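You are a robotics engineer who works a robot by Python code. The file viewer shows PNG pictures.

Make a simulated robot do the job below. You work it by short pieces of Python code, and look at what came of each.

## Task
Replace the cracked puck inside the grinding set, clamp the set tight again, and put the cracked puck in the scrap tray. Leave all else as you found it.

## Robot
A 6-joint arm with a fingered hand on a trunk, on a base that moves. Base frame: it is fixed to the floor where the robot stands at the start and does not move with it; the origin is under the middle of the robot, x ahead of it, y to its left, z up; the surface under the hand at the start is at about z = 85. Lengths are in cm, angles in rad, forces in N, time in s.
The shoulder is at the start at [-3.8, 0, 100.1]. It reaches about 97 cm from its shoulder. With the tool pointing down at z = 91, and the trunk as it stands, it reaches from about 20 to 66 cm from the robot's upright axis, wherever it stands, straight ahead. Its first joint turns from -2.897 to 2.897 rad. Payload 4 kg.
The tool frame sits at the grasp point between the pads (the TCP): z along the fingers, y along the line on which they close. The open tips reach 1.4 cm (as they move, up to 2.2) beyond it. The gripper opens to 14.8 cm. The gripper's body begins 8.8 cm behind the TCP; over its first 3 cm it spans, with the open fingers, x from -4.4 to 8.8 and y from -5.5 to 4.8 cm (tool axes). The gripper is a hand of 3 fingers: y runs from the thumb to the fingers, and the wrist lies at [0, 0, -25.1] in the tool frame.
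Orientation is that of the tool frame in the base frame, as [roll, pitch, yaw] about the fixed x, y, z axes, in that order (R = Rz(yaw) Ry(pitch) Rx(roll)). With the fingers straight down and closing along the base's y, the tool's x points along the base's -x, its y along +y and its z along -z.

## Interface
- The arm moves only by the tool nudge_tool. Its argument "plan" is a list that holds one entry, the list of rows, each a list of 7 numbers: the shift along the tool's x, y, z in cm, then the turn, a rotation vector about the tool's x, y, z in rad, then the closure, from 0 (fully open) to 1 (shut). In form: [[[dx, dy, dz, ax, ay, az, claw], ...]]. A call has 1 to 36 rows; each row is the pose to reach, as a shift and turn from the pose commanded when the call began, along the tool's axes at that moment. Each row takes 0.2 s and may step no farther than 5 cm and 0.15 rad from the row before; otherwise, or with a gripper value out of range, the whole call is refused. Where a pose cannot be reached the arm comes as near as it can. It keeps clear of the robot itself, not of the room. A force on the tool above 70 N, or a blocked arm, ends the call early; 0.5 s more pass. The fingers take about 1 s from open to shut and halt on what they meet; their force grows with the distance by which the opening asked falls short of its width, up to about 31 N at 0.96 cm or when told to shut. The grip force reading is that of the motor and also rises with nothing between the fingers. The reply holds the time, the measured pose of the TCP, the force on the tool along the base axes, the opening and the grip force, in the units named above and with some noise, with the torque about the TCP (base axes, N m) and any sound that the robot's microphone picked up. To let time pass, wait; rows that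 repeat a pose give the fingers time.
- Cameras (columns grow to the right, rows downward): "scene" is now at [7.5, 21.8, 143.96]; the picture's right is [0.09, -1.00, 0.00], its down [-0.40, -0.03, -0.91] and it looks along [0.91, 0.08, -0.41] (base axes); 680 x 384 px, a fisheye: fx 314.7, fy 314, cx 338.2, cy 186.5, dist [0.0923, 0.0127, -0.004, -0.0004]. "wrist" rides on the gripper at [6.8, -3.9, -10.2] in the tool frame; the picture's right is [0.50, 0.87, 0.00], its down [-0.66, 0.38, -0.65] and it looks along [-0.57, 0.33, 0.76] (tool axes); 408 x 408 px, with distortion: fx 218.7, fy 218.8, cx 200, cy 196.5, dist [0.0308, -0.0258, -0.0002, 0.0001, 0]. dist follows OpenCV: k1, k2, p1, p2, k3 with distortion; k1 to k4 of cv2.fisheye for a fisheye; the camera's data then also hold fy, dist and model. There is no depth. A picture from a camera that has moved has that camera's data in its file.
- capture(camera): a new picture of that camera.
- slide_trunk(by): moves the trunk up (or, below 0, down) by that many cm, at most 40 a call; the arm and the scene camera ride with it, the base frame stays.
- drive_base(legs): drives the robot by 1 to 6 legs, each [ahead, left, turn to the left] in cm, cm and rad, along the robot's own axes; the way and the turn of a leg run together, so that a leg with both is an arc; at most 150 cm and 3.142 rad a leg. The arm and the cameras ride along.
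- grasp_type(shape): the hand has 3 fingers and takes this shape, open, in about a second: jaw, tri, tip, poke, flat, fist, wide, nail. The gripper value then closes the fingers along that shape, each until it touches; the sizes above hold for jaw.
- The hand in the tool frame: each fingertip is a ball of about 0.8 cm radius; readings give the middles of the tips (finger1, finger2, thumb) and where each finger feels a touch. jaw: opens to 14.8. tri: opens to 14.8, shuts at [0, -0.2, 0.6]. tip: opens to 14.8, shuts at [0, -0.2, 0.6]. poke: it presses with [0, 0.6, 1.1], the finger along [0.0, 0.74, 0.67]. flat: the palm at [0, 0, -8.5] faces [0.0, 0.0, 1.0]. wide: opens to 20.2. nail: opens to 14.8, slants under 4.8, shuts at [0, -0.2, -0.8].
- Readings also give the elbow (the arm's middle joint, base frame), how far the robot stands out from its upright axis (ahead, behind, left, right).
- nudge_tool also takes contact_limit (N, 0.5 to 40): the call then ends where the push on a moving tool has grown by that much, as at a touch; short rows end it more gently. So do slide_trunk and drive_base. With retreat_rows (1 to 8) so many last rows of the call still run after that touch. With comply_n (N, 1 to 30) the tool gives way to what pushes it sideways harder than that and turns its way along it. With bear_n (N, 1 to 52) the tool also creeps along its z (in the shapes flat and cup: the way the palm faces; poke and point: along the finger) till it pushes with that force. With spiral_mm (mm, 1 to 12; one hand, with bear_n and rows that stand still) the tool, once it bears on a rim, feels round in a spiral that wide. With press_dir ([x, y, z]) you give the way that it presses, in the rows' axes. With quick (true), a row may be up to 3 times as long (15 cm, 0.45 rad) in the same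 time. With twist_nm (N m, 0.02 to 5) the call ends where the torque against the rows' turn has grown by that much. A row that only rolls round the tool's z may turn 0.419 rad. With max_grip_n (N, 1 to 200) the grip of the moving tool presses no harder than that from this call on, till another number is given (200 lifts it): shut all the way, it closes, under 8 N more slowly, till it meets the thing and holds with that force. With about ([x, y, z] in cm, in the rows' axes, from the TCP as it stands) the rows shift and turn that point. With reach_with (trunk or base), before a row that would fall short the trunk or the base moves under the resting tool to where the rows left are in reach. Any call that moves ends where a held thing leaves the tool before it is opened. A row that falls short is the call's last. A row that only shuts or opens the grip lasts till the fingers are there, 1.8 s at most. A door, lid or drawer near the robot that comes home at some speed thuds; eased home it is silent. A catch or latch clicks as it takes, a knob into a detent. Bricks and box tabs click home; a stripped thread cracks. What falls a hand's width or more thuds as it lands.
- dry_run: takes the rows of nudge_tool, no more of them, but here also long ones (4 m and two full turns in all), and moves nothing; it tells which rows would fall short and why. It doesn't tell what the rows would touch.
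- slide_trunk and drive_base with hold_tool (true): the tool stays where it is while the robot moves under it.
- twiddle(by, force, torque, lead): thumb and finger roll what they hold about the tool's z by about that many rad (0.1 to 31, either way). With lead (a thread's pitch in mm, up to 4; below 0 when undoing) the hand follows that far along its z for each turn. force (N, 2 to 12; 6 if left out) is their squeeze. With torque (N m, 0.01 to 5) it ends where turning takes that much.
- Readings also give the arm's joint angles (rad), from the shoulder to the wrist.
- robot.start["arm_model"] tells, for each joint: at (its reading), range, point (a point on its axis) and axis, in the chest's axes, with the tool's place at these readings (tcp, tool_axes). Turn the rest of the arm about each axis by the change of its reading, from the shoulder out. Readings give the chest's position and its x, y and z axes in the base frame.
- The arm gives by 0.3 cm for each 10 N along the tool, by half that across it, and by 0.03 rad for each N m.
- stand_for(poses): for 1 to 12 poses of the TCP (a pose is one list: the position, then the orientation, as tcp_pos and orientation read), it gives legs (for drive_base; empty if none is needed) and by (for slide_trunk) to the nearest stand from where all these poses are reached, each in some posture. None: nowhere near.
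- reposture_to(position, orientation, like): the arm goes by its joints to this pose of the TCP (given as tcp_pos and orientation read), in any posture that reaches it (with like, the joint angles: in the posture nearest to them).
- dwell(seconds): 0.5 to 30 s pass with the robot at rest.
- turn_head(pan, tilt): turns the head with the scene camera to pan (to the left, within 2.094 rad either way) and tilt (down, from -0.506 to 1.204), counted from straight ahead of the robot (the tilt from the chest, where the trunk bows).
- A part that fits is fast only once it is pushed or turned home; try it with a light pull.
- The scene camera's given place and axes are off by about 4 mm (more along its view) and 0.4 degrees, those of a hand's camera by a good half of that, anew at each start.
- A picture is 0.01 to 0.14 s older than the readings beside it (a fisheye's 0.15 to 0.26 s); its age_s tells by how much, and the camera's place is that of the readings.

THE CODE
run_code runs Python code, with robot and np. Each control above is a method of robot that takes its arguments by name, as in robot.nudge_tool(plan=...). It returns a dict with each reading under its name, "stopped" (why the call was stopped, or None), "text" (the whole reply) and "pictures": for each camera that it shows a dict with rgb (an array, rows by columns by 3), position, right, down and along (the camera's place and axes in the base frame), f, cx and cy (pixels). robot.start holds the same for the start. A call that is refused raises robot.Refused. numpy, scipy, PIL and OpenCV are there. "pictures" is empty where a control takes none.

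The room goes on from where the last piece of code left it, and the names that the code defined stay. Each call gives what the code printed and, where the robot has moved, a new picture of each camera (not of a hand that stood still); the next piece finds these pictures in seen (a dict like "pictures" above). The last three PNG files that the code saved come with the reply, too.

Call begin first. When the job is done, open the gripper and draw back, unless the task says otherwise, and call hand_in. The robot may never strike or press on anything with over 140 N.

Request:
begin()

```text
The code runs in /workdir/runs/start0.
time_s: 0.0
tcp_pos: [31.03, -24.68, 108.01]
orientation: [-3.141, 0.0, 3.14]
ft_force: [-0.9, -0.3, -0.2]
wrist_torque: [-0.02, 0.04, 0.0]
grip_width: 14.79
grip_force: 0.2
shape: jaw
fingertips: [[7.11, 4.12, 0.61], [-7.08, 4.07, 0.59], [0.03, -8.14, 0.67]]
joint angles: [0.728, -0.038, 0.0, 1.672, 0.134, 1.361, -2.318]
elbow: [5.5, -1.77, 136.6]
trunk travel left (down, up): [-15.0, 16.7]
robot x, y, heading: [0.03, -0.04, 0.002]
stands out: [39.3, 31.6, 32.6, 33.8]
chest position: [-6.75, 0.07, 100.68]
chest axes: [[0.9806, 0.0, -0.196], [0.0, 1.0, 0.0], [0.196, 0.0, 0.9806]]
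head pan, tilt: [0.086, 0.417]
at 0 s; pictures: scene, wrist
```

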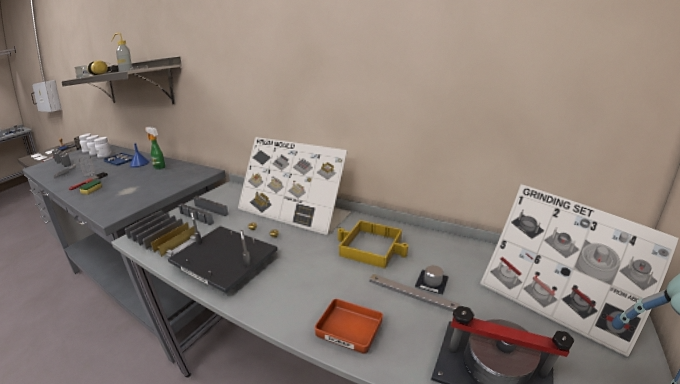

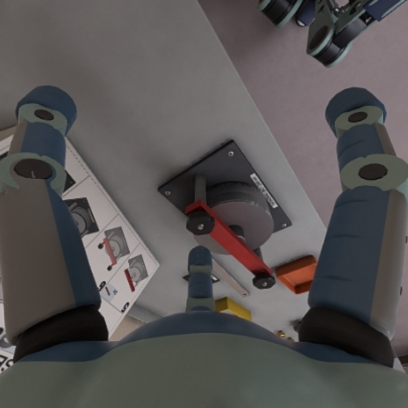

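```python
import numpy as np, cv2
from PIL import Image
s=robot.start
for k,v in s.items():
    if k!='pictures': print(k,v)
for c,p in s['pictures'].items():
    print(c,{k:v for k,v in p.items() if k!='rgb'})
r=robot.turn_head(pan=-0.45,tilt=0.7)
print(r['text'])
print(r.keys())
```

```text
stopped None
text time_s: 0.0
tcp_pos: [31.03, -24.68, 108.01]
orientation: [-3.141, 0.0, 3.14]
ft_force: [-0.9, -0.3, -0.2]
wrist_torque: [-0.02, 0.04, 0.0]
grip_width: 14.79
grip_force: 0.2
shape: jaw
fingertips: [[7.11, 4.12, 0.61], [-7.08, 4.07, 0.59], [0.03, -8.14, 0.67]]
joint angles: [0.728, -0.038, 0.0, 1.672, 0.134, 1.361, -2.318]
elbow: [5.5, -1.77, 136.6]
trunk travel left (down, up): [-15.0, 16.7]
robot x, y, heading: [0.03, -0.04, 0.002]
stands out: [39.3, 31.6, 32.6, 33.8]
chest position: [-6.75, 0.07, 100.68]
chest axes: [[0.9806, 0.0, -0.196], [0.0, 1.0, 0.0], [0.196, 0.0, 0.9806]]
head pan, tilt: [0.086, 0.417]
time_s 0.0
tcp_pos [31.03, -24.68, 108.01]
orientation [-3.141, 0.0, 3.14]
ft_force [-0.9, -0.3, -0.2]
wrist_torque [-0.02, 0.04, 0.0]
grip_width 14.79
grip_force 0.2
shape jaw
fingertips [[7.11, 4.12, 0.61], [-7.08, 4.07, 0.59], [0.03, -8.14, 0.67]]
joint angles [0.728, -0.038, 0.0, 1.672, 0.134, 1.361, -2.318]
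elbow [5.5, -1.77, 136.6]
trunk travel left (down, up) [-15.0, 16.7]
robot x, y, heading [0.03, -0.04, 0.002]
stands out [39.3, 31.6, 32.6, 33.8]
chest position [-6.75, 0.07, 100.68]
chest axes [[0.9806, 0.0, -0.196], [0.0, 1.0, 0.0], [0.196, 0.0, 0.9806]]
head pan, tilt [0.086, 0.417]
arm_model {'at': [0.72815, -0.03892, 0.0, 1.67203, 0.13387, 1.36188, -2.3171], 'range': [[-2.86234, 2.86234], [-1.46608, 2.05949], [0.0, 0.0], [0.03491, 2.56563], [-2.86234, 2.86234], [-2.00713, 2.00713], [-3.00197, 3.00197]], 'point': [[3.0, 0.0, -16.75], [3.0, 0.0, 0.0], [2.67, 0.29, 11.22], [4.75, -1.56, 37.56], [13.17, -9.06, 40.66], [30.67, -24.67, 39.2], [32.05, -24.67, 32.34]], 'axis': [[0.0, 0.0, -1.0], [0.6654, 0.7465, 0.0], [0.0, 0.0, 0.0], [0.6654, 0.7465, 0.0], [0.745, -0.6641, -0.0623], [0.6657, 0.7342, 0.1333], [0.1964, 0.0, -0.9805]], 'slides': [False, False, False, False, False, False, False], 'tcp': [35.6, -24.67, 14.62], 'tool_axes': [[-0.9805, 0.0, -0.1964], [0.0, 1.0, 0.0], [0.1964, 0.0, -0.9805]]}
scene {'position': array([  7.5 ,  21.8 , 143.96]), 'right': array([ 0.0858, -0.9963,  0.    ]), 'down': array([-0.4037, -0.0348, -0.9142]), 'along': array([ 0.9109,  0.0784, -0.4052]), 'f': 314.7, 'cx': 338.2, 'cy': 186.5, 'fy': 314.0, 'dist': array([ 0.0923,  0.0127, -0.004 , -0.0004]), 'model': 'fisheye', 'age_s': 0.198}
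wrist {'position': array([ 24.26, -28.61, 118.24]), 'right': array([-5.007e-01,  8.656e-01,  5.000e-04]), 'down': array([0.6544, 0.3781, 0.6548]), 'along': array([ 0.5666,  0.3282, -0.7558]), 'f': 218.7, 'cx': 200.0, 'cy': 196.5, 'fy': 218.8, 'dist': array([ 0.0308, -0.0258, -0.0002,  0.0001,  0.    ]), 'model': 'radial', 'age_s': 0.1}
time_s: 1.4
tcp_pos: [31.03, -24.68, 108.01]
orientation: [-3.141, 0.0, 3.14]
ft_force: [-0.2, -0.4, 0.5]
wrist_torque: [-0.04, 0.03, -0.01]
grip_width: 14.79
grip_force: 0.1
shape: jaw
fingertips: [[7.11, 4.12, 0.61], [-7.08, 4.07, 0.59], [0.03, -8.14, 0.67]]
joint angles: [0.728, -0.038, 0.0, 1.672, 0.134, 1.361, -2.318]
elbow: [5.5, -1.77, 136.6]
trunk travel left (down, up): [-15.0, 16.7]
robot x, y, heading: [0.03, -0.04, 0.002]
stands out: [39.3, 31.6, 36.1, 33.8]
chest position: [-6.75, 0.07, 100.68]
chest axes: [[0.9806, 0.0, -0.196], [0.0, 1.0, 0.0], [0.196, 0.0, 0.9806]]
head pan, tilt: [-0.45, 0.698]
dict_keys(['stopped', 'text', 'time_s', 'tcp_pos', 'orientation', 'ft_force', 'wrist_torque', 'grip_width', 'grip_force', 'shape', 'fingertips', 'joint angles', 'elbow', 'trunk travel left (down, up)', 'robot x, y, heading', 'stands out', 'chest position', 'chest axes', 'head pan, tilt', 'pictures'])
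at 1 s; pictures: scene, wrist
```

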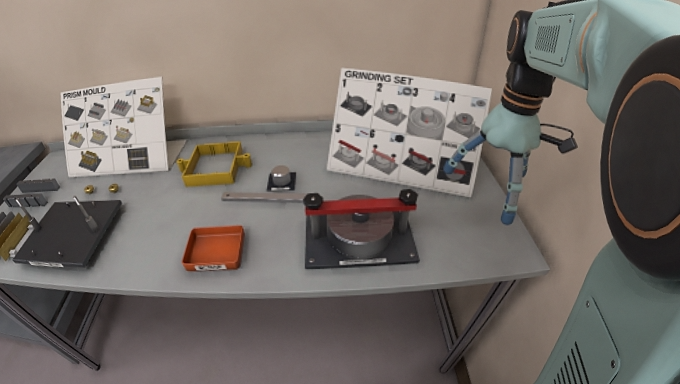

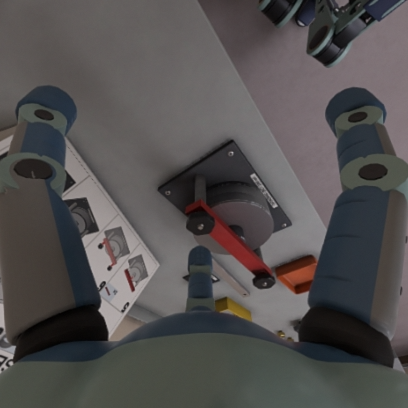

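```python
from scipy.spatial.transform import Rotation as Rot
def crop(p,box,scale,name):
    im=Image.fromarray(p['rgb'].astype(np.uint8)).crop(box)
    im=im.resize((int(im.width*scale),int(im.height*scale)),Image.LANCZOS); im.save(name)
def ray(p,u,v):
    K=np.array([[p['f'],0,p['cx']],[0,p.get('fy',p['f']),p['cy']],[0,0,1]])
    pt=np.array([[[u,v]]],float)
    if p.get('model')=='fisheye':
        x,y=cv2.fisheye.undistortPoints(pt,K,np.array(p['dist'],float))[0,0]
    else:
        x,y=cv2.undistortPoints(pt,K,np.array(p['dist'],float))[0,0]
    d=x*np.array(p['right'])+y*np.array(p['down'])+np.array(p['along'])
    return np.array(p['position']),d/np.linalg.norm(d)
def onz(p,u,v,z):
    o,d=ray(p,u,v); return o+d*(z-o[2])/d[2]
def proj(p,P):
    P=np.atleast_2d(np.array(P,float))-np.array(p['position'])
    c=np.stack([P@np.array(p['right']),P@np.array(p['down']),P@np.array(p['along'])],1)
    K=np.array([[p['f'],0,p['cx']],[0,p.get('fy',p['f']),p['cy']],[0,0,1]])
    if p.get('model')=='fisheye':
        uv=cv2.fisheye.projectPoints(c[:,None,:],np.zeros(3),np.zeros(3),K,np.array(p['dist'],float))[0]
    else:
        uv=cv2.projectPoints(c[:,None,:],np.zeros(3),np.zeros(3),K,np.array(p['dist'],float))[0]
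    return uv.reshape(-1,2)
def tri(obs):
    A=np.zeros((3,3));b=np.zeros(3);rs=[]
    for p,u,v in obs:
        o,d=ray(p,u,v);M=np.eye(3)-np.outer(d,d);A+=M;b+=M@o;rs.append((o,M))
    X=np.linalg.solve(A,b)
    return X,[round(float(np.linalg.norm(M@(X-o))),2) for o,M in rs]
np.set_printoptions(precision=2,suppress=True)
S0=seen['scene'];W0=seen['wrist']
crop(S0,(320,60,500,205),6,'a.png')
crop(S0,(170,130,440,285),4.5,'b.png')
crop(W0,(140,120,330,330),5,'c.png')
```

```text
at 1 s; pictures: a.png, b.png, c.png
```

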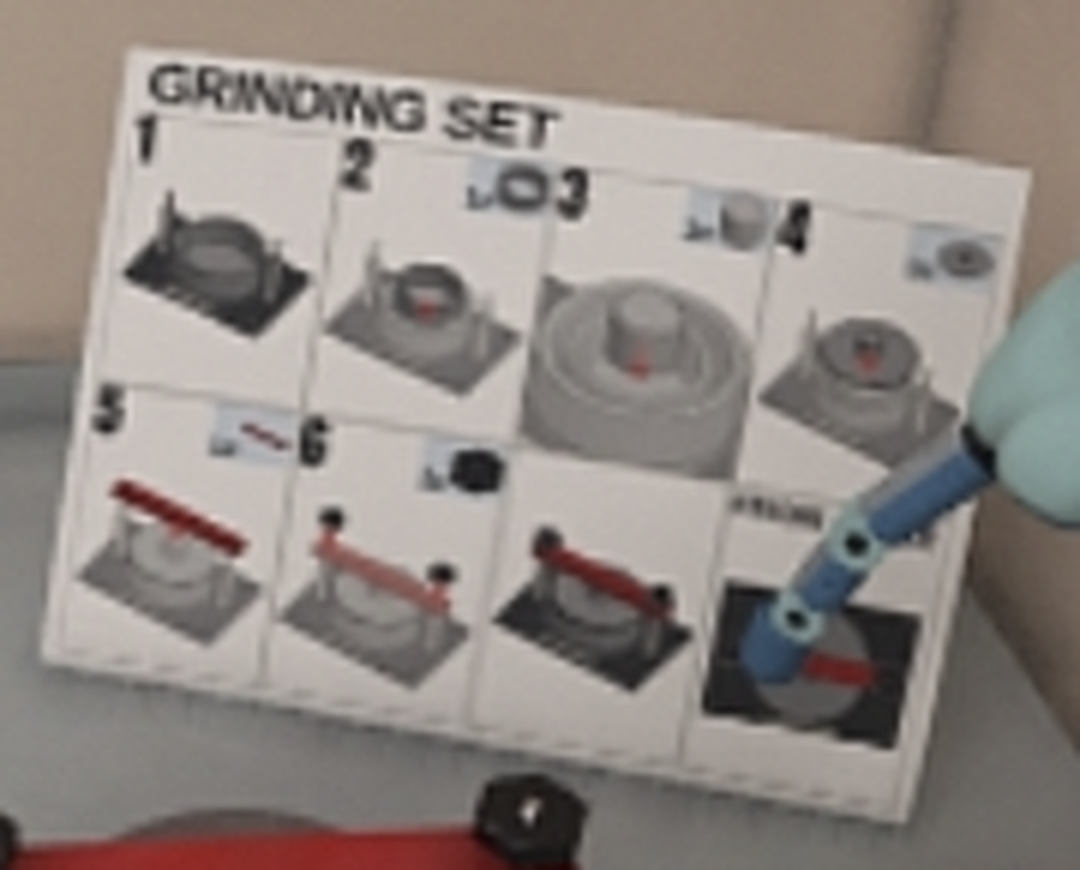

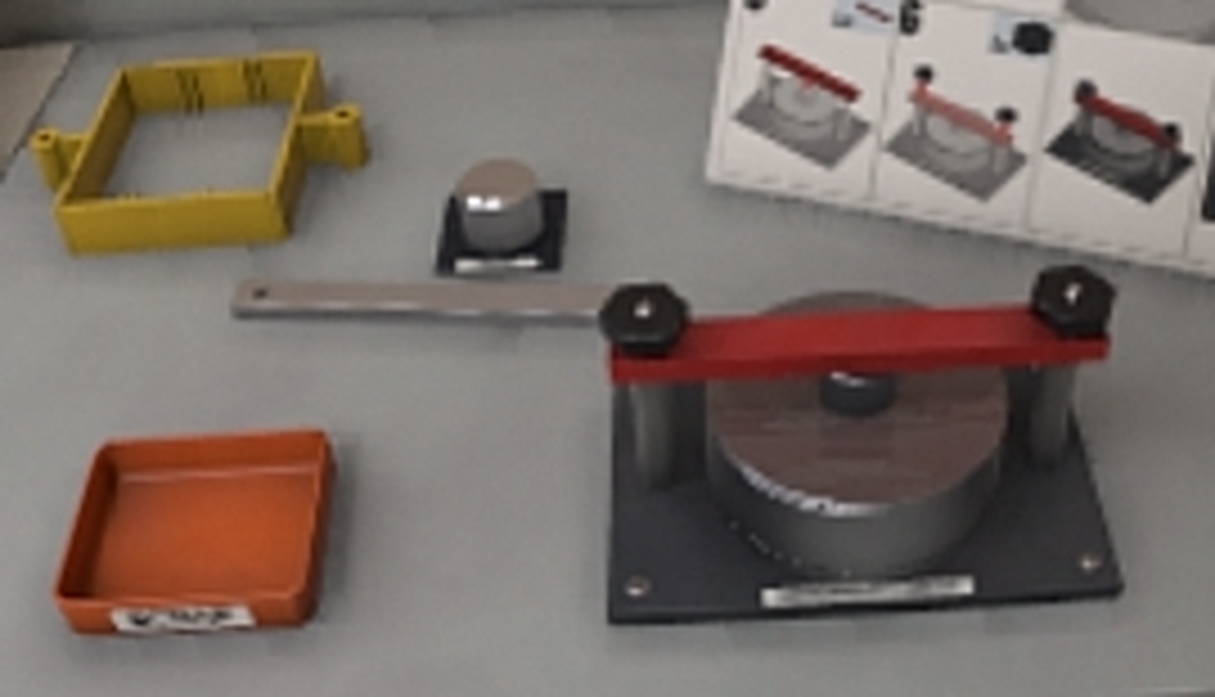

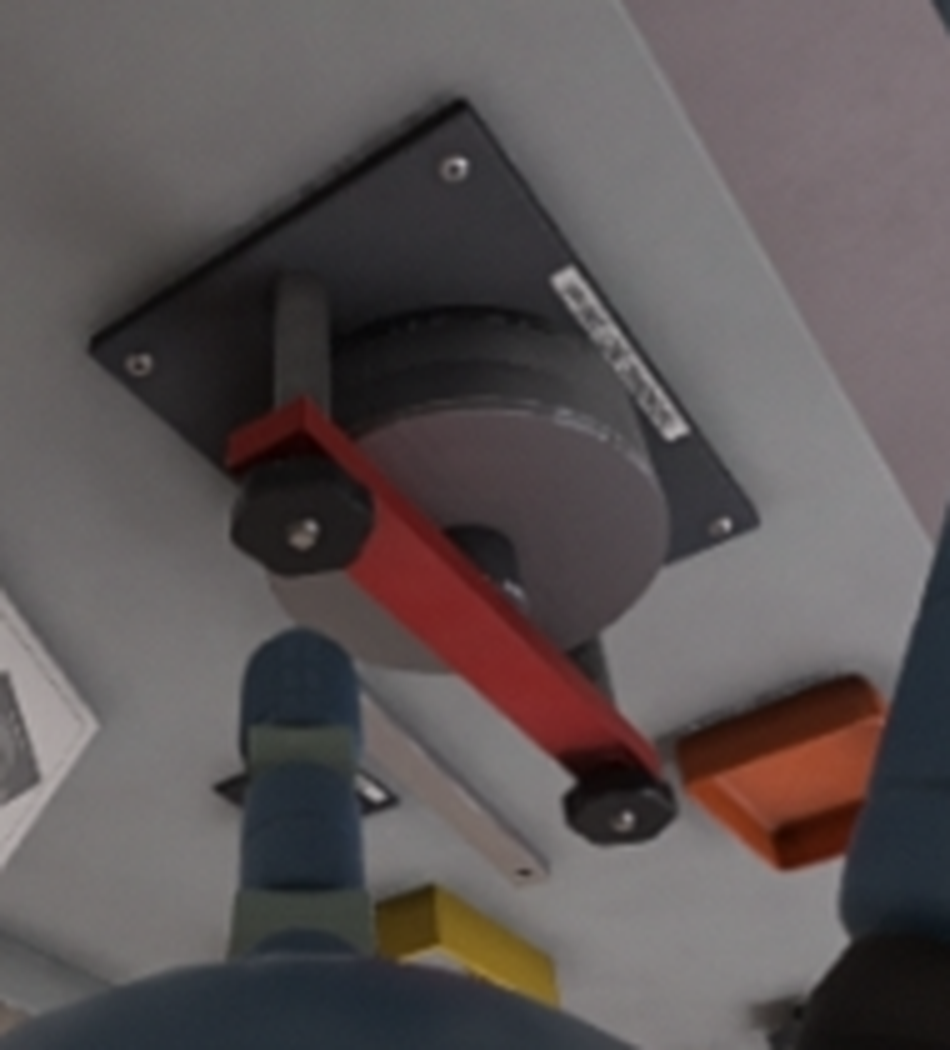

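```python
def cp(box,scale,x,y): return (box[0]+x/scale-0.5, box[1]+y/scale-0.5)
B=(170,130);C=(140,120)
def t2(b,c): return tri([(S0,*cp(B,4.5,*b)),(W0,*cp(C,5,*c))])
print('L stud',t2((643,308),(623,820)))
print('R stud',t2((1073,293),(303,533)))
print('plate FR screw',t2((1090,562),(453,168)))
print('plate FL screw',t2((637,585),(720,525)))
print('plate FR corner',t2((1122,590),(465,103)))
print('plate FL corner',t2((610,612),(759,520)))
print('flat hole',t2((260,293),(524,872)))
for n,b in dict(tray_fl=(70,630),tray_fr=(305,625),padfl=(435,272),padfr=(560,270),padbr=(568,190),card_l=(707,180),yel_fl=(72,253),yel_fr=(288,240),edge=(600,697)).items():
    print(n,onz(S0,*cp(B,4.5,*b),85))
for uv in [(548,270),(400,291),(200,297),(470,197),(327,170)]: print(uv,onz(S0,*uv,85))
print(S0['position'])
```

```text
L stud (array([51.74,  1.03, 97.97]), [0.14, 0.14])
R stud (array([ 43.7 , -17.27,  98.22]), [0.15, 0.15])
plate FR screw (array([ 36.97, -15.51,  86.85]), [0.32, 0.32])
plate FL screw (array([45.7 ,  4.61, 86.43]), [0.26, 0.26])
plate FR corner (array([ 35.15, -16.26,  86.24]), [0.32, 0.32])
plate FL corner (array([44.98,  6.31, 86.01]), [0.19, 0.19])
flat hole (array([75.77, 17.27, 86.14]), [0.29, 0.29])
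tray_fl [55.25 31.6  85.  ]
tray_fr [50.85 20.13 85.  ]
padfl [73.84  6.69 85.  ]
padfr [70.61 -0.44 85.  ]
padbr [78.1  -3.66 85.  ]
card_l [ 75.07 -12.37  85.  ]
yel_fl [86.49 28.57 85.  ]
yel_fr [81.19 14.63 85.  ]
edge [41.15  8.35 85.  ]
(548, 270) [ 17.68 -42.92  85.  ]
(400, 291) [30.86 -8.89 85.  ]
(200, 297) [46.74 29.37 85.  ]
(470, 197) [ 46.26 -43.22  85.  ]
(327, 170) [ 74.79 -12.37  85.  ]
[  5.92  17.25 141.42]
at 1 s; pictures: none, as the robot has not moved
```

```python
ST={'r':r,'claw':0.0}
def Rm(o): return Rot.from_euler('xyz',o).as_matrix()
def cur():
    r=ST['r']; return np.array(r['tcp_pos'],float),Rm(r['orientation'])
def upd(r,show=True):
    ST['r']=r
    if show: brief(r)
    return r
KNOWN={'text','pictures','time_s','tcp_pos','orientation','ft_force','wrist_torque','grip_width','grip_force','shape','fingertips','joint angles','elbow','trunk travel left (down, up)','robot x, y, heading','stands out','chest position','chest axes','head pan, tilt','stopped'}
def brief(r):
    print('t',r['time_s'],'pos',r['tcp_pos'],'ori',r['orientation'],'F',r['ft_force'],'T',r['wrist_torque'],'w',r['grip_width'],'gf',r['grip_force'],'STOP:' +str(r['stopped']) if r['stopped'] else '',{k:v for k,v in r.items() if k not in KNOWN} or '')
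def Rdown(yaw):
    # tool z down; tool y points at base angle yaw (rad)
    y=np.array([np.cos(yaw),np.sin(yaw),0]);z=np.array([0,0,-1.]);x=np.cross(y,z)
    return np.stack([x,y,z],1)
def rows_to(P,R=None,claw=None,step=2.5,astep=0.1,hold=0):
    p0,R0=cur()
    if R is None: R=R0
    if claw is None: claw=ST['claw']
    d=R0.T@(np.array(P,float)-p0); w=Rot.from_matrix(R0.T@R).as_rotvec()
    n=int(max(1,np.ceil(np.linalg.norm(d)/step),np.ceil(np.linalg.norm(w)/astep)))
    n=min(n,36-hold)
    rows=[[*map(float,d*(i+1)/n),*map(float,w*(i+1)/n),float(claw)] for i in range(n)]
    return rows+[rows[-1]]*hold
def go(P,R=None,claw=None,step=2.5,astep=0.1,hold=0,show=True,**kw):
    rows=rows_to(P,R,claw,step,astep,hold)
    r=robot.nudge_tool(plan=[rows],**kw)
    if claw is not None: ST['claw']=claw
    return upd(r,show)
def dry(P,R=None):
    r=robot.dry_run(plan=[rows_to(P,R)]); print(r['text']); return r
def pose(P,R): return [*map(float,P),*map(float,Rot.from_matrix(R).as_euler('xyz'))]
def cap(c='wrist'):
    r=robot.capture(camera=c); return r['pictures'][c]
print(Rdown(np.pi/2))
for P in [(74,1,88),(74,1,100),(51.7,1,97),(43.7,-17.3,97),(58,23,90)]:
    print(P); dry(P,Rdown(np.pi/2))
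print(robot.stand_for(poses=[pose(P,Rdown(np.pi/2)) for P in [(74,1,88),(74,1,105),(51.7,1,97),(43.7,-17.3,97),(58,23,90),(43.7,-17.3,110)]]))
```

```text
[[-1.  0.  0.]
 [ 0.  1.  0.]
 [ 0.  0. -1.]]
(74, 1, 88)
would fall short: row 19, 20, 21, 22 (row 19: the arm is stretched; short by 1.9 cm and 0.0 rad; no clear posture reaches the last pose from here; it does with the base 10.0 cm ahead and 0.0 to the left and the trunk moved by 15.0; it does with the tool turned by [0.0, -0.524, 0.0] rad about the base axes; with reach_with the robot looks for a place from which the rows are in reach)
fingertips at the last pose, as now bent (base frame): [[66.9, 5.2, 87.4], [81.1, 5.2, 87.4], [74.0, -7.1, 87.4]]
(74, 1, 100)
would fall short: row 16, 17, 18, 19, 20, 21 (row 16: the arm is stretched; short by 0.9 cm and 0.0 rad; no clear posture reaches the last pose from here; it does with the base 10.0 cm ahead and 0.0 to the left and the trunk moved by 15.0; with reach_with the robot looks for a place from which the rows are in reach)
fingertips at the last pose, as now bent (base frame): [[66.9, 5.2, 99.4], [81.1, 5.2, 99.4], [74.0, -7.1, 99.4]]
(51.7, 1, 97)
every row is in reach
fingertips at the last pose, as now bent (base frame): [[44.6, 5.1, 96.4], [58.8, 5.2, 96.4], [51.7, -7.2, 96.4]]
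(43.7, -17.3, 97)
every row is in reach
fingertips at the last pose, as now bent (base frame): [[36.6, -13.2, 96.4], [50.8, -13.1, 96.4], [43.7, -25.5, 96.4]]
(58, 23, 90)
every row is in reach
fingertips at the last pose, as now bent (base frame): [[50.8, 27.1, 89.4], [65.0, 27.2, 89.5], [58.0, 14.9, 89.4]]
{'stopped': None, 'text': 'legs: [[22.5, 7.5, 0.0]]\nby: 10.0', 'legs': [[22.5, 7.5, 0.0]], 'by': 10.0, 'pictures': {}}
at 1 s; pictures: scene, wrist
```

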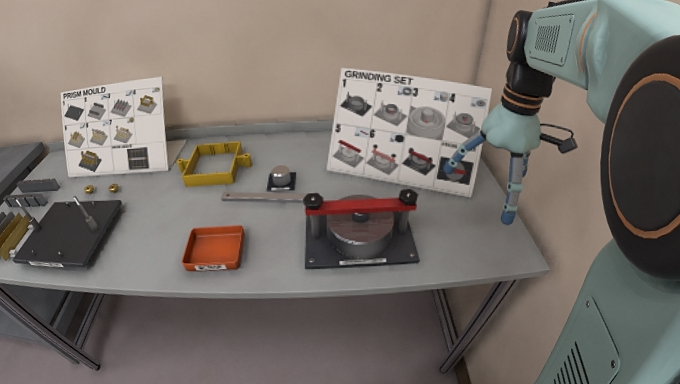

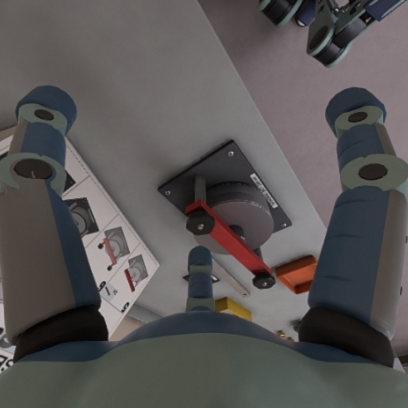

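```python
R1=Rdown(np.radians(90-73))
dry((48,-18,111),R1)
go((36,-22,112)); go((48,-18,111),R1)
W=cap(); crop(W,(0,0,408,408),2.5,'a.png')
```

```text
every row is in reach
fingertips at the last pose, as now bent (base frame): [[49.9, -10.0, 110.4], [54.0, -23.5, 110.4], [40.2, -20.4, 110.4]]
t 2.3 pos [36.04, -21.94, 112.02] ori [-3.139, -0.002, 3.14] F [0.0, 0.4, -0.8] T [0.03, 0.0, 0.03] w 14.79 gf 0.1  {"joints allow a turn about the tool's z of": [5.061, -0.698]}
t 5.4 pos [47.96, -18.07, 111.09] ori [3.138, -0.005, 1.867] F [0.3, 0.4, 0.0] T [-0.03, 0.01, -0.07] w 14.79 gf 0.1  {"joints allow a turn about the tool's z of": [3.665, -2.269]}
at 5 s; pictures: scene, wrist, a.png
```

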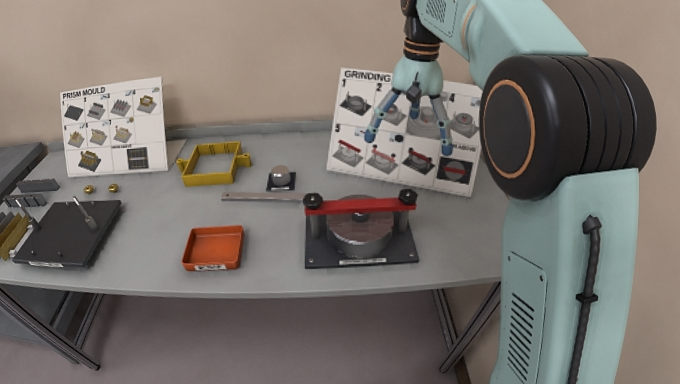

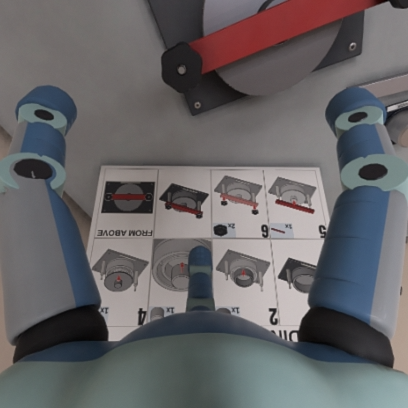

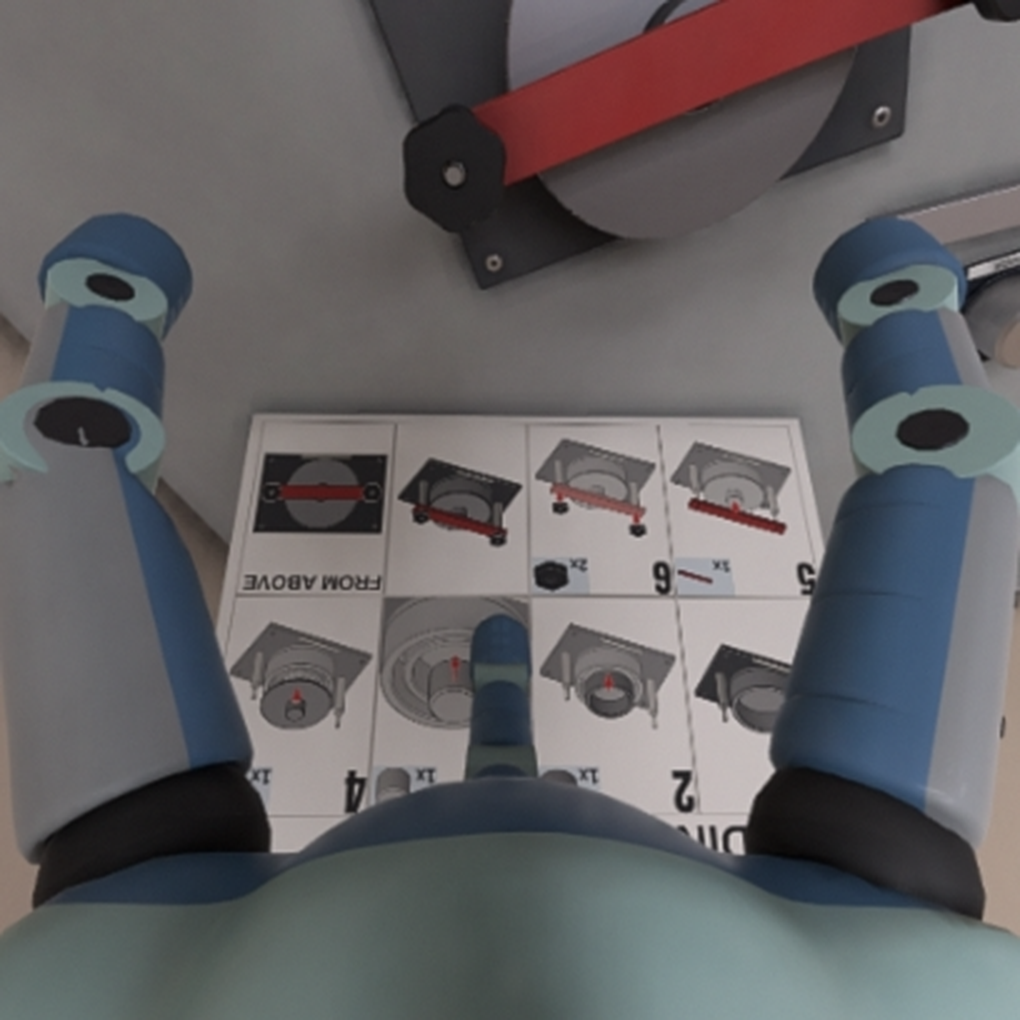

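```python
W1=W
im=Image.fromarray(W['rgb']).crop((85,160,335,335)).rotate(180).resize((1250,875),Image.LANCZOS); im.save('a.png')
go((54,-8,111)); W2=cap(); crop(W2,(0,0,408,408),2.5,'b.png')
go((60,2,111)); W3=cap(); crop(W3,(0,0,408,408),2.5,'c.png')
```

```text
t 6.7 pos [53.89, -8.0, 110.93] ori [3.141, -0.004, 1.87] F [-0.1, 0.5, -0.3] T [-0.03, -0.03, -0.03] w 14.79 gf 0.1  {"joints allow a turn about the tool's z of": [3.316, -2.443]}
t 8.2 pos [59.17, 0.73, 111.0] ori [3.137, -0.005, 1.868] F [-0.2, 0.1, 1.7] T [0.0, 0.05, 0.01] w 14.79 gf 0.1  {'out of reach, approached as far as the arm can': 'row 5 (row 5: joint 5 at its end (1 is at the shoulder); short by 1.6 cm and 0.0 rad)', "joints allow a turn about the tool's z of": [3.142, -2.618]}
at 8 s; pictures: scene, wrist, a.png, b.png, c.png
```

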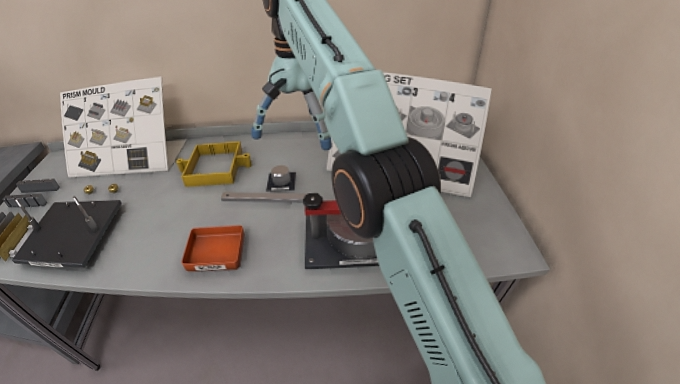

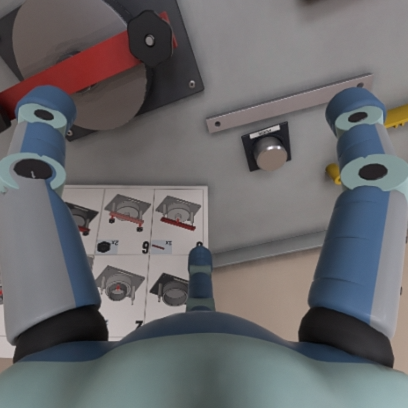

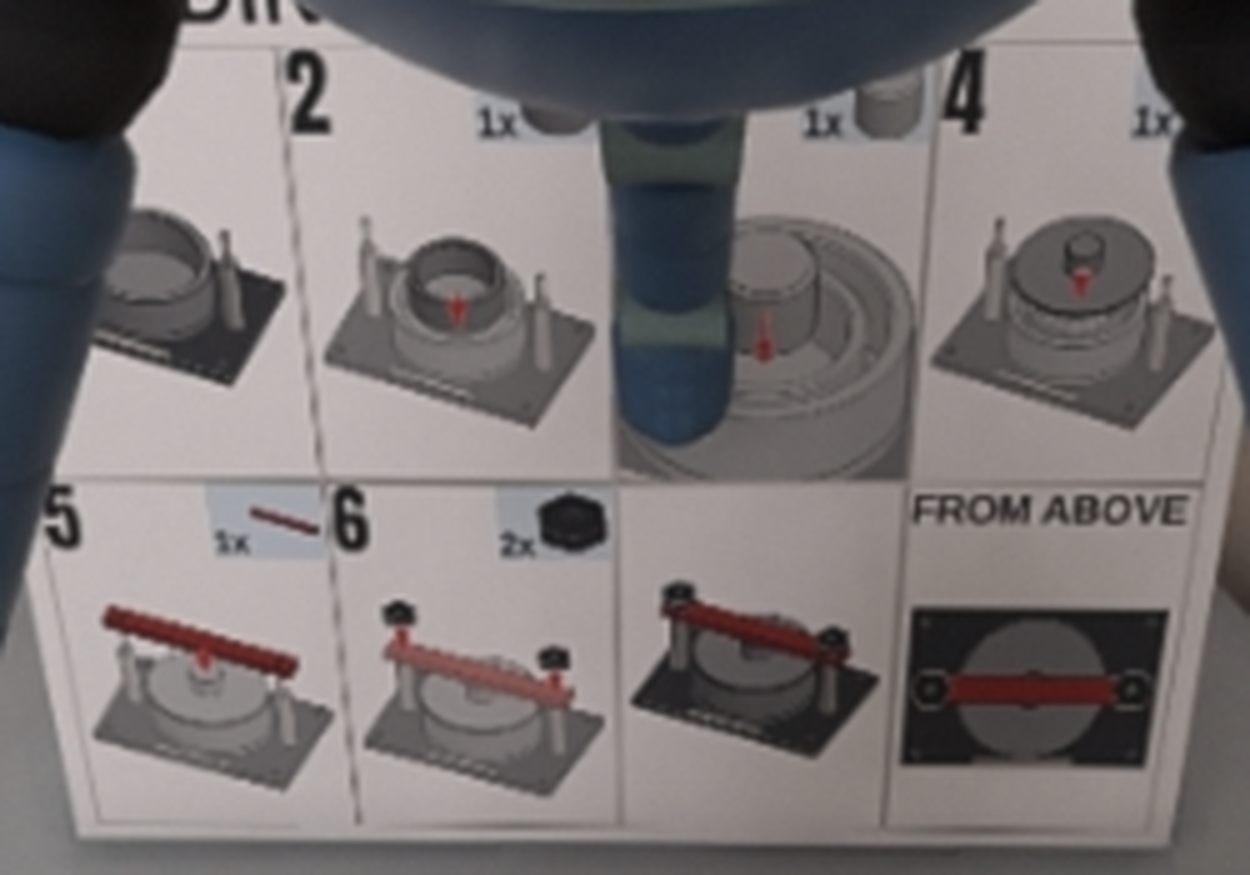

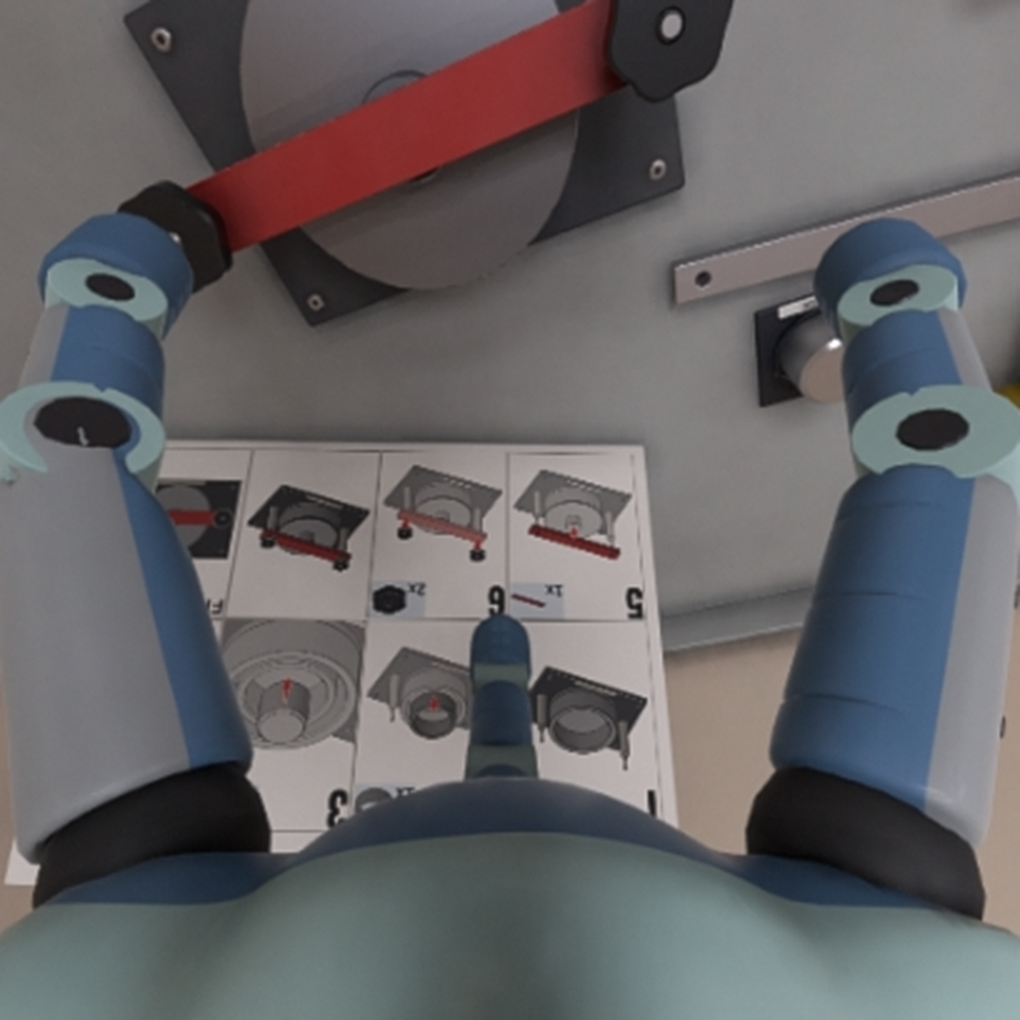

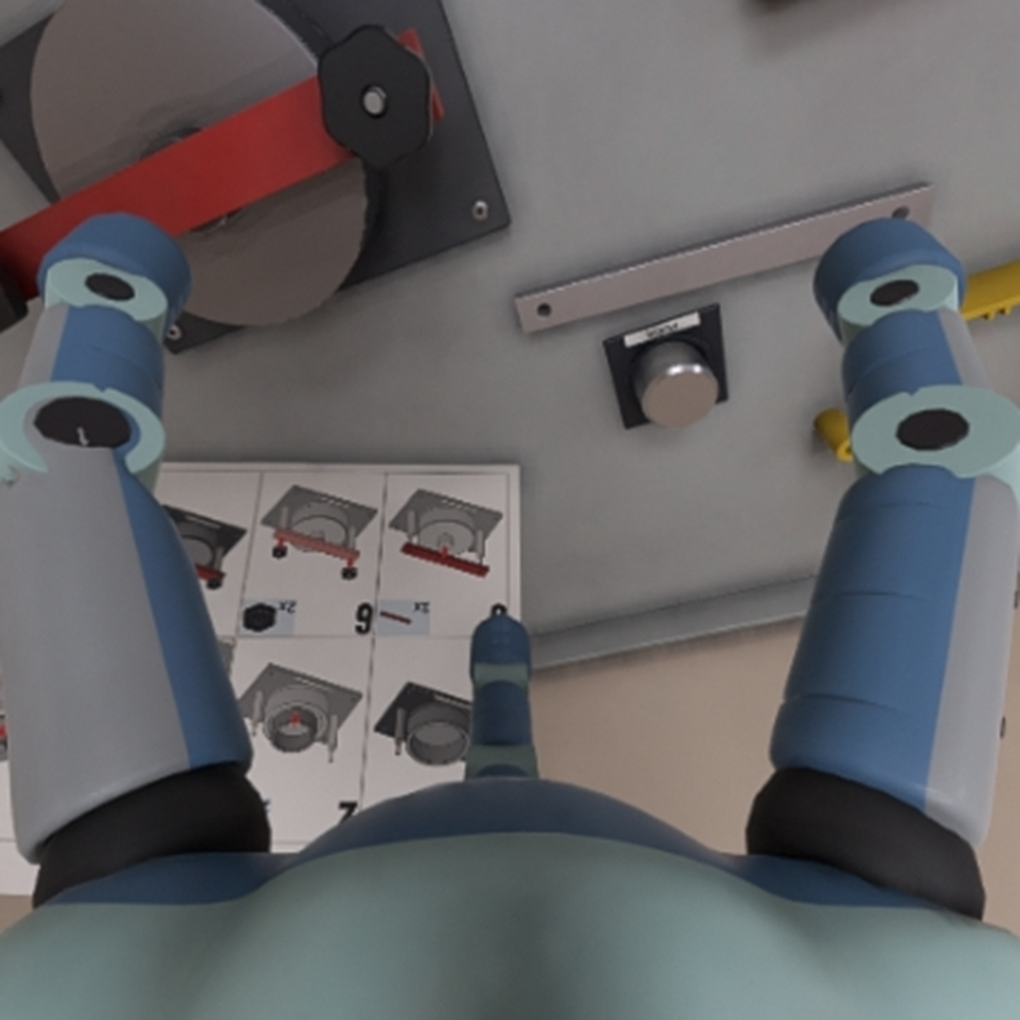

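```python
go((38,0,110),Rdown(np.radians(90)))
print(ST['r']['text'])
W4=cap()
r=robot.turn_head(pan=-0.9,tilt=1.2); S=cap('scene'); crop(S,(0,0,680,384),2,'a.png')
crop(W4,(0,0,408,408),2.5,'b.png')
```

```text
t 11.3 pos [37.87, 0.1, 109.7] ori [-3.137, 0.002, -3.142] F [0.4, -0.3, 0.2] T [0.0, -0.03, 0.02] w 14.79 gf 0.1  {"joints allow a turn about the tool's z of": [4.538, -1.396]}
time_s: 11.3
tcp_pos: [37.87, 0.1, 109.7]
orientation: [-3.137, 0.002, -3.142]
ft_force: [0.4, -0.3, 0.2]
wrist_torque: [0.0, -0.03, 0.02]
grip_width: 14.79
grip_force: 0.1
shape: jaw
fingertips: [[7.11, 4.12, 0.61], [-7.08, 4.07, 0.59], [0.03, -8.14, 0.67]]
joint angles: [-0.003, -0.113, 0.0, 1.656, -0.005, 1.4, -1.567]
elbow: [3.19, -0.02, 136.98]
joints allow a turn about the tool's z of: [4.538, -1.396]
trunk travel left (down, up): [-15.0, 16.7]
robot x, y, heading: [0.03, -0.04, 0.002]
stands out: [46.2, 31.6, 36.1, 26.0]
chest position: [-6.65, 0.01, 100.56]
chest axes: [[0.9805, 0.0, -0.1966], [0.0, 1.0, 0.0], [0.1966, 0.0, 0.9805]]
head pan, tilt: [-0.45, 0.698]
at 13 s; pictures: scene, wrist, a.png, b.png
```

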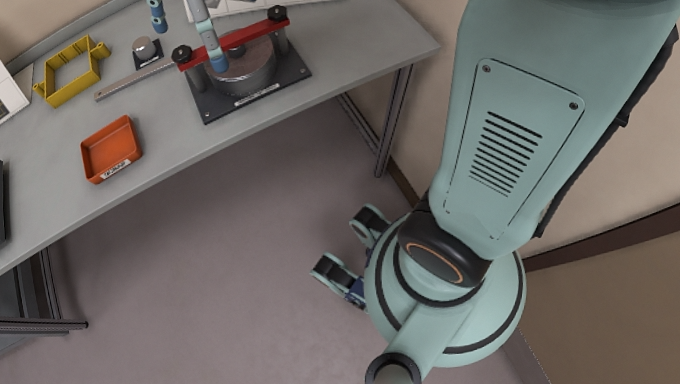

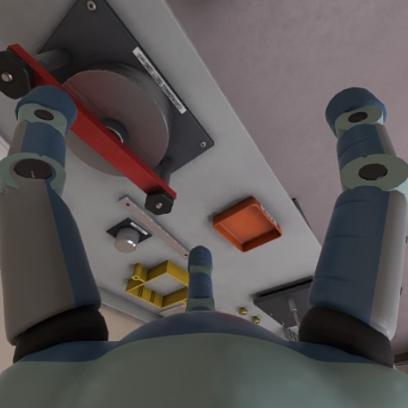

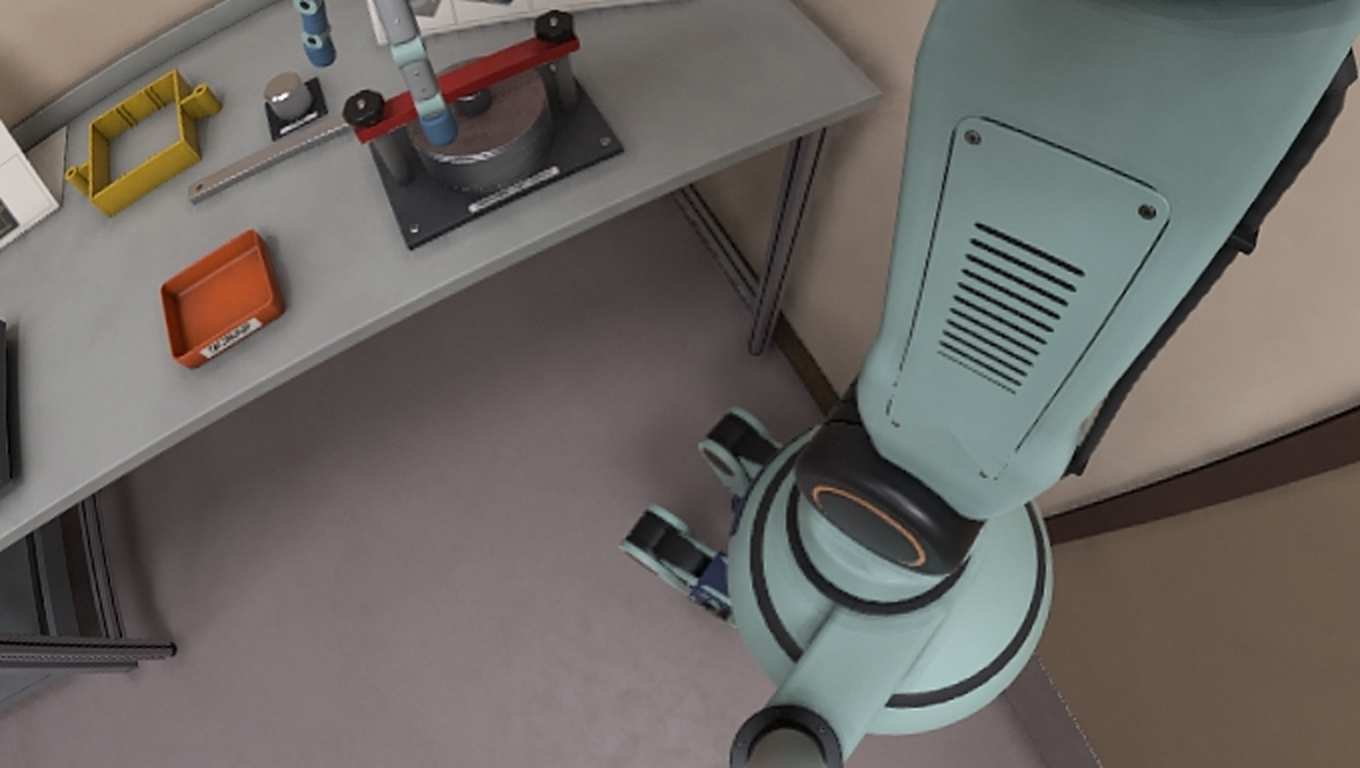

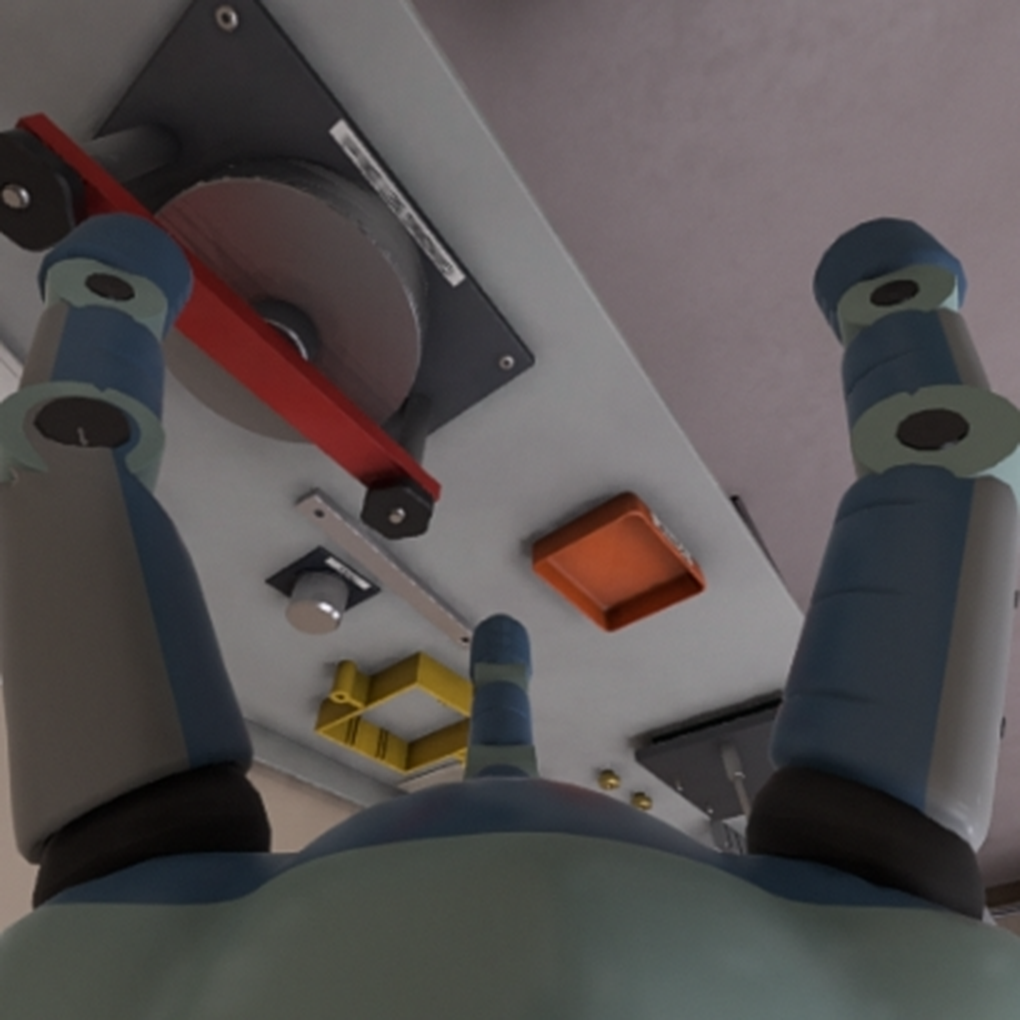

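```python
r=upd(robot.slide_trunk(by=13)); print(r['text'])
r=upd(robot.drive_base(legs=[[13,4,0]],contact_limit=10)); print(r['text'])
r=robot.turn_head(pan=-0.6,tilt=0.95); upd(r)
for P in [(74.5,1,88),(74.5,1,102),(51.7,1,97),(51.7,1,112),(43.7,-17.3,97),(43.7,-17.3,112),(58,23,90),(35,-28,86)]:
    print(P); dry(P,Rdown(np.pi/2))
```

```text
t 14.8 pos [37.79, -0.04, 122.89] ori [-3.135, 0.004, -3.142] F [0.7, -0.5, 0.2] T [0.01, -0.03, -0.02] w 14.79 gf 0.1  
time_s: 14.8
tcp_pos: [37.79, -0.04, 122.89]
orientation: [-3.135, 0.004, -3.142]
ft_force: [0.7, -0.5, 0.2]
wrist_torque: [0.01, -0.03, -0.02]
grip_width: 14.79
grip_force: 0.1
shape: jaw
fingertips: [[7.11, 4.12, 0.61], [-7.08, 4.07, 0.59], [0.03, -8.14, 0.67]]
joint angles: [-0.003, -0.082, 0.0, 1.693, -0.005, 1.4, -1.566]
elbow: [3.05, 0.02, 149.97]
trunk travel left (down, up): [-28.0, 3.7]
robot x, y, heading: [0.02, -0.04, 0.002]
stands out: [46.1, 27.7, 33.0, 26.0]
chest position: [-5.46, -0.06, 113.27]
chest axes: [[0.9917, 0.0, -0.1285], [0.0, 1.0, 0.0], [0.1285, 0.0, 0.9917]]
head pan, tilt: [-0.899, 1.199]
t 18.1 pos [50.58, 3.95, 122.92] ori [-3.137, 0.004, -3.14] F [-0.3, -0.4, 0.4] T [-0.01, 0.01, 0.0] w 14.79 gf 0.0  
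time_s: 18.1
tcp_pos: [50.58, 3.95, 122.92]
orientation: [-3.137, 0.004, -3.14]
ft_force: [-0.3, -0.4, 0.4]
wrist_torque: [-0.01, 0.01, 0.0]
grip_width: 14.79
grip_force: 0.0
shape: jaw
fingertips: [[7.11, 4.12, 0.61], [-7.08, 4.07, 0.59], [0.03, -8.14, 0.67]]
joint angles: [-0.003, -0.082, 0.0, 1.691, -0.005, 1.4, -1.566]
elbow: [15.78, 3.49, 150.02]
trunk travel left (down, up): [-27.7, 4.0]
robot x, y, heading: [12.75, 4.15, -0.002]
stands out: [46.2, 27.6, 33.0, 26.0]
chest position: [7.3, 3.91, 113.23]
chest axes: [[0.9916, 0.0016, -0.1295], [-0.0015, 1.0, 0.0003], [0.1295, -0.0001, 0.9916]]
head pan, tilt: [-0.899, 1.199]
t 19.3 pos [50.61, 3.99, 122.92] ori [-3.135, 0.004, -3.14] F [-0.6, 0.1, -0.4] T [0.04, 0.01, 0.02] w 14.79 gf 0.2  
(74.5, 1, 88)
every row is in reach
fingertips at the last pose, as now bent (base frame): [[67.3, 5.2, 87.3], [81.5, 5.2, 87.3], [74.4, -7.1, 87.3]]
(74.5, 1, 102)
every row is in reach
fingertips at the last pose, as now bent (base frame): [[67.3, 5.2, 101.3], [81.5, 5.2, 101.3], [74.4, -7.1, 101.3]]
(51.7, 1, 97)
every row is in reach
fingertips at the last pose, as now bent (base frame): [[44.5, 5.2, 96.4], [58.7, 5.2, 96.3], [51.6, -7.1, 96.3]]
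(51.7, 1, 112)
every row is in reach
fingertips at the last pose, as now bent (base frame): [[44.5, 5.2, 111.4], [58.7, 5.2, 111.3], [51.6, -7.1, 111.3]]
(43.7, -17.3, 97)
every row is in reach
fingertips at the last pose, as now bent (base frame): [[36.5, -13.1, 96.4], [50.7, -13.1, 96.3], [43.6, -25.4, 96.3]]
(43.7, -17.3, 112)
every row is in reach
fingertips at the last pose, as now bent (base frame): [[36.5, -13.1, 111.4], [50.7, -13.1, 111.3], [43.6, -25.4, 111.3]]
(58, 23, 90)
every row is in reach
fingertips at the last pose, as now bent (base frame): [[50.8, 27.2, 89.4], [65.0, 27.2, 89.4], [57.9, 14.9, 89.3]]
(35, -28, 86)
every row is in reach
fingertips at the last pose, as now bent (base frame): [[27.8, -23.8, 85.3], [42.0, -23.8, 85.3], [34.9, -36.1, 85.3]]
at 19 s; pictures: scene, wrist
```

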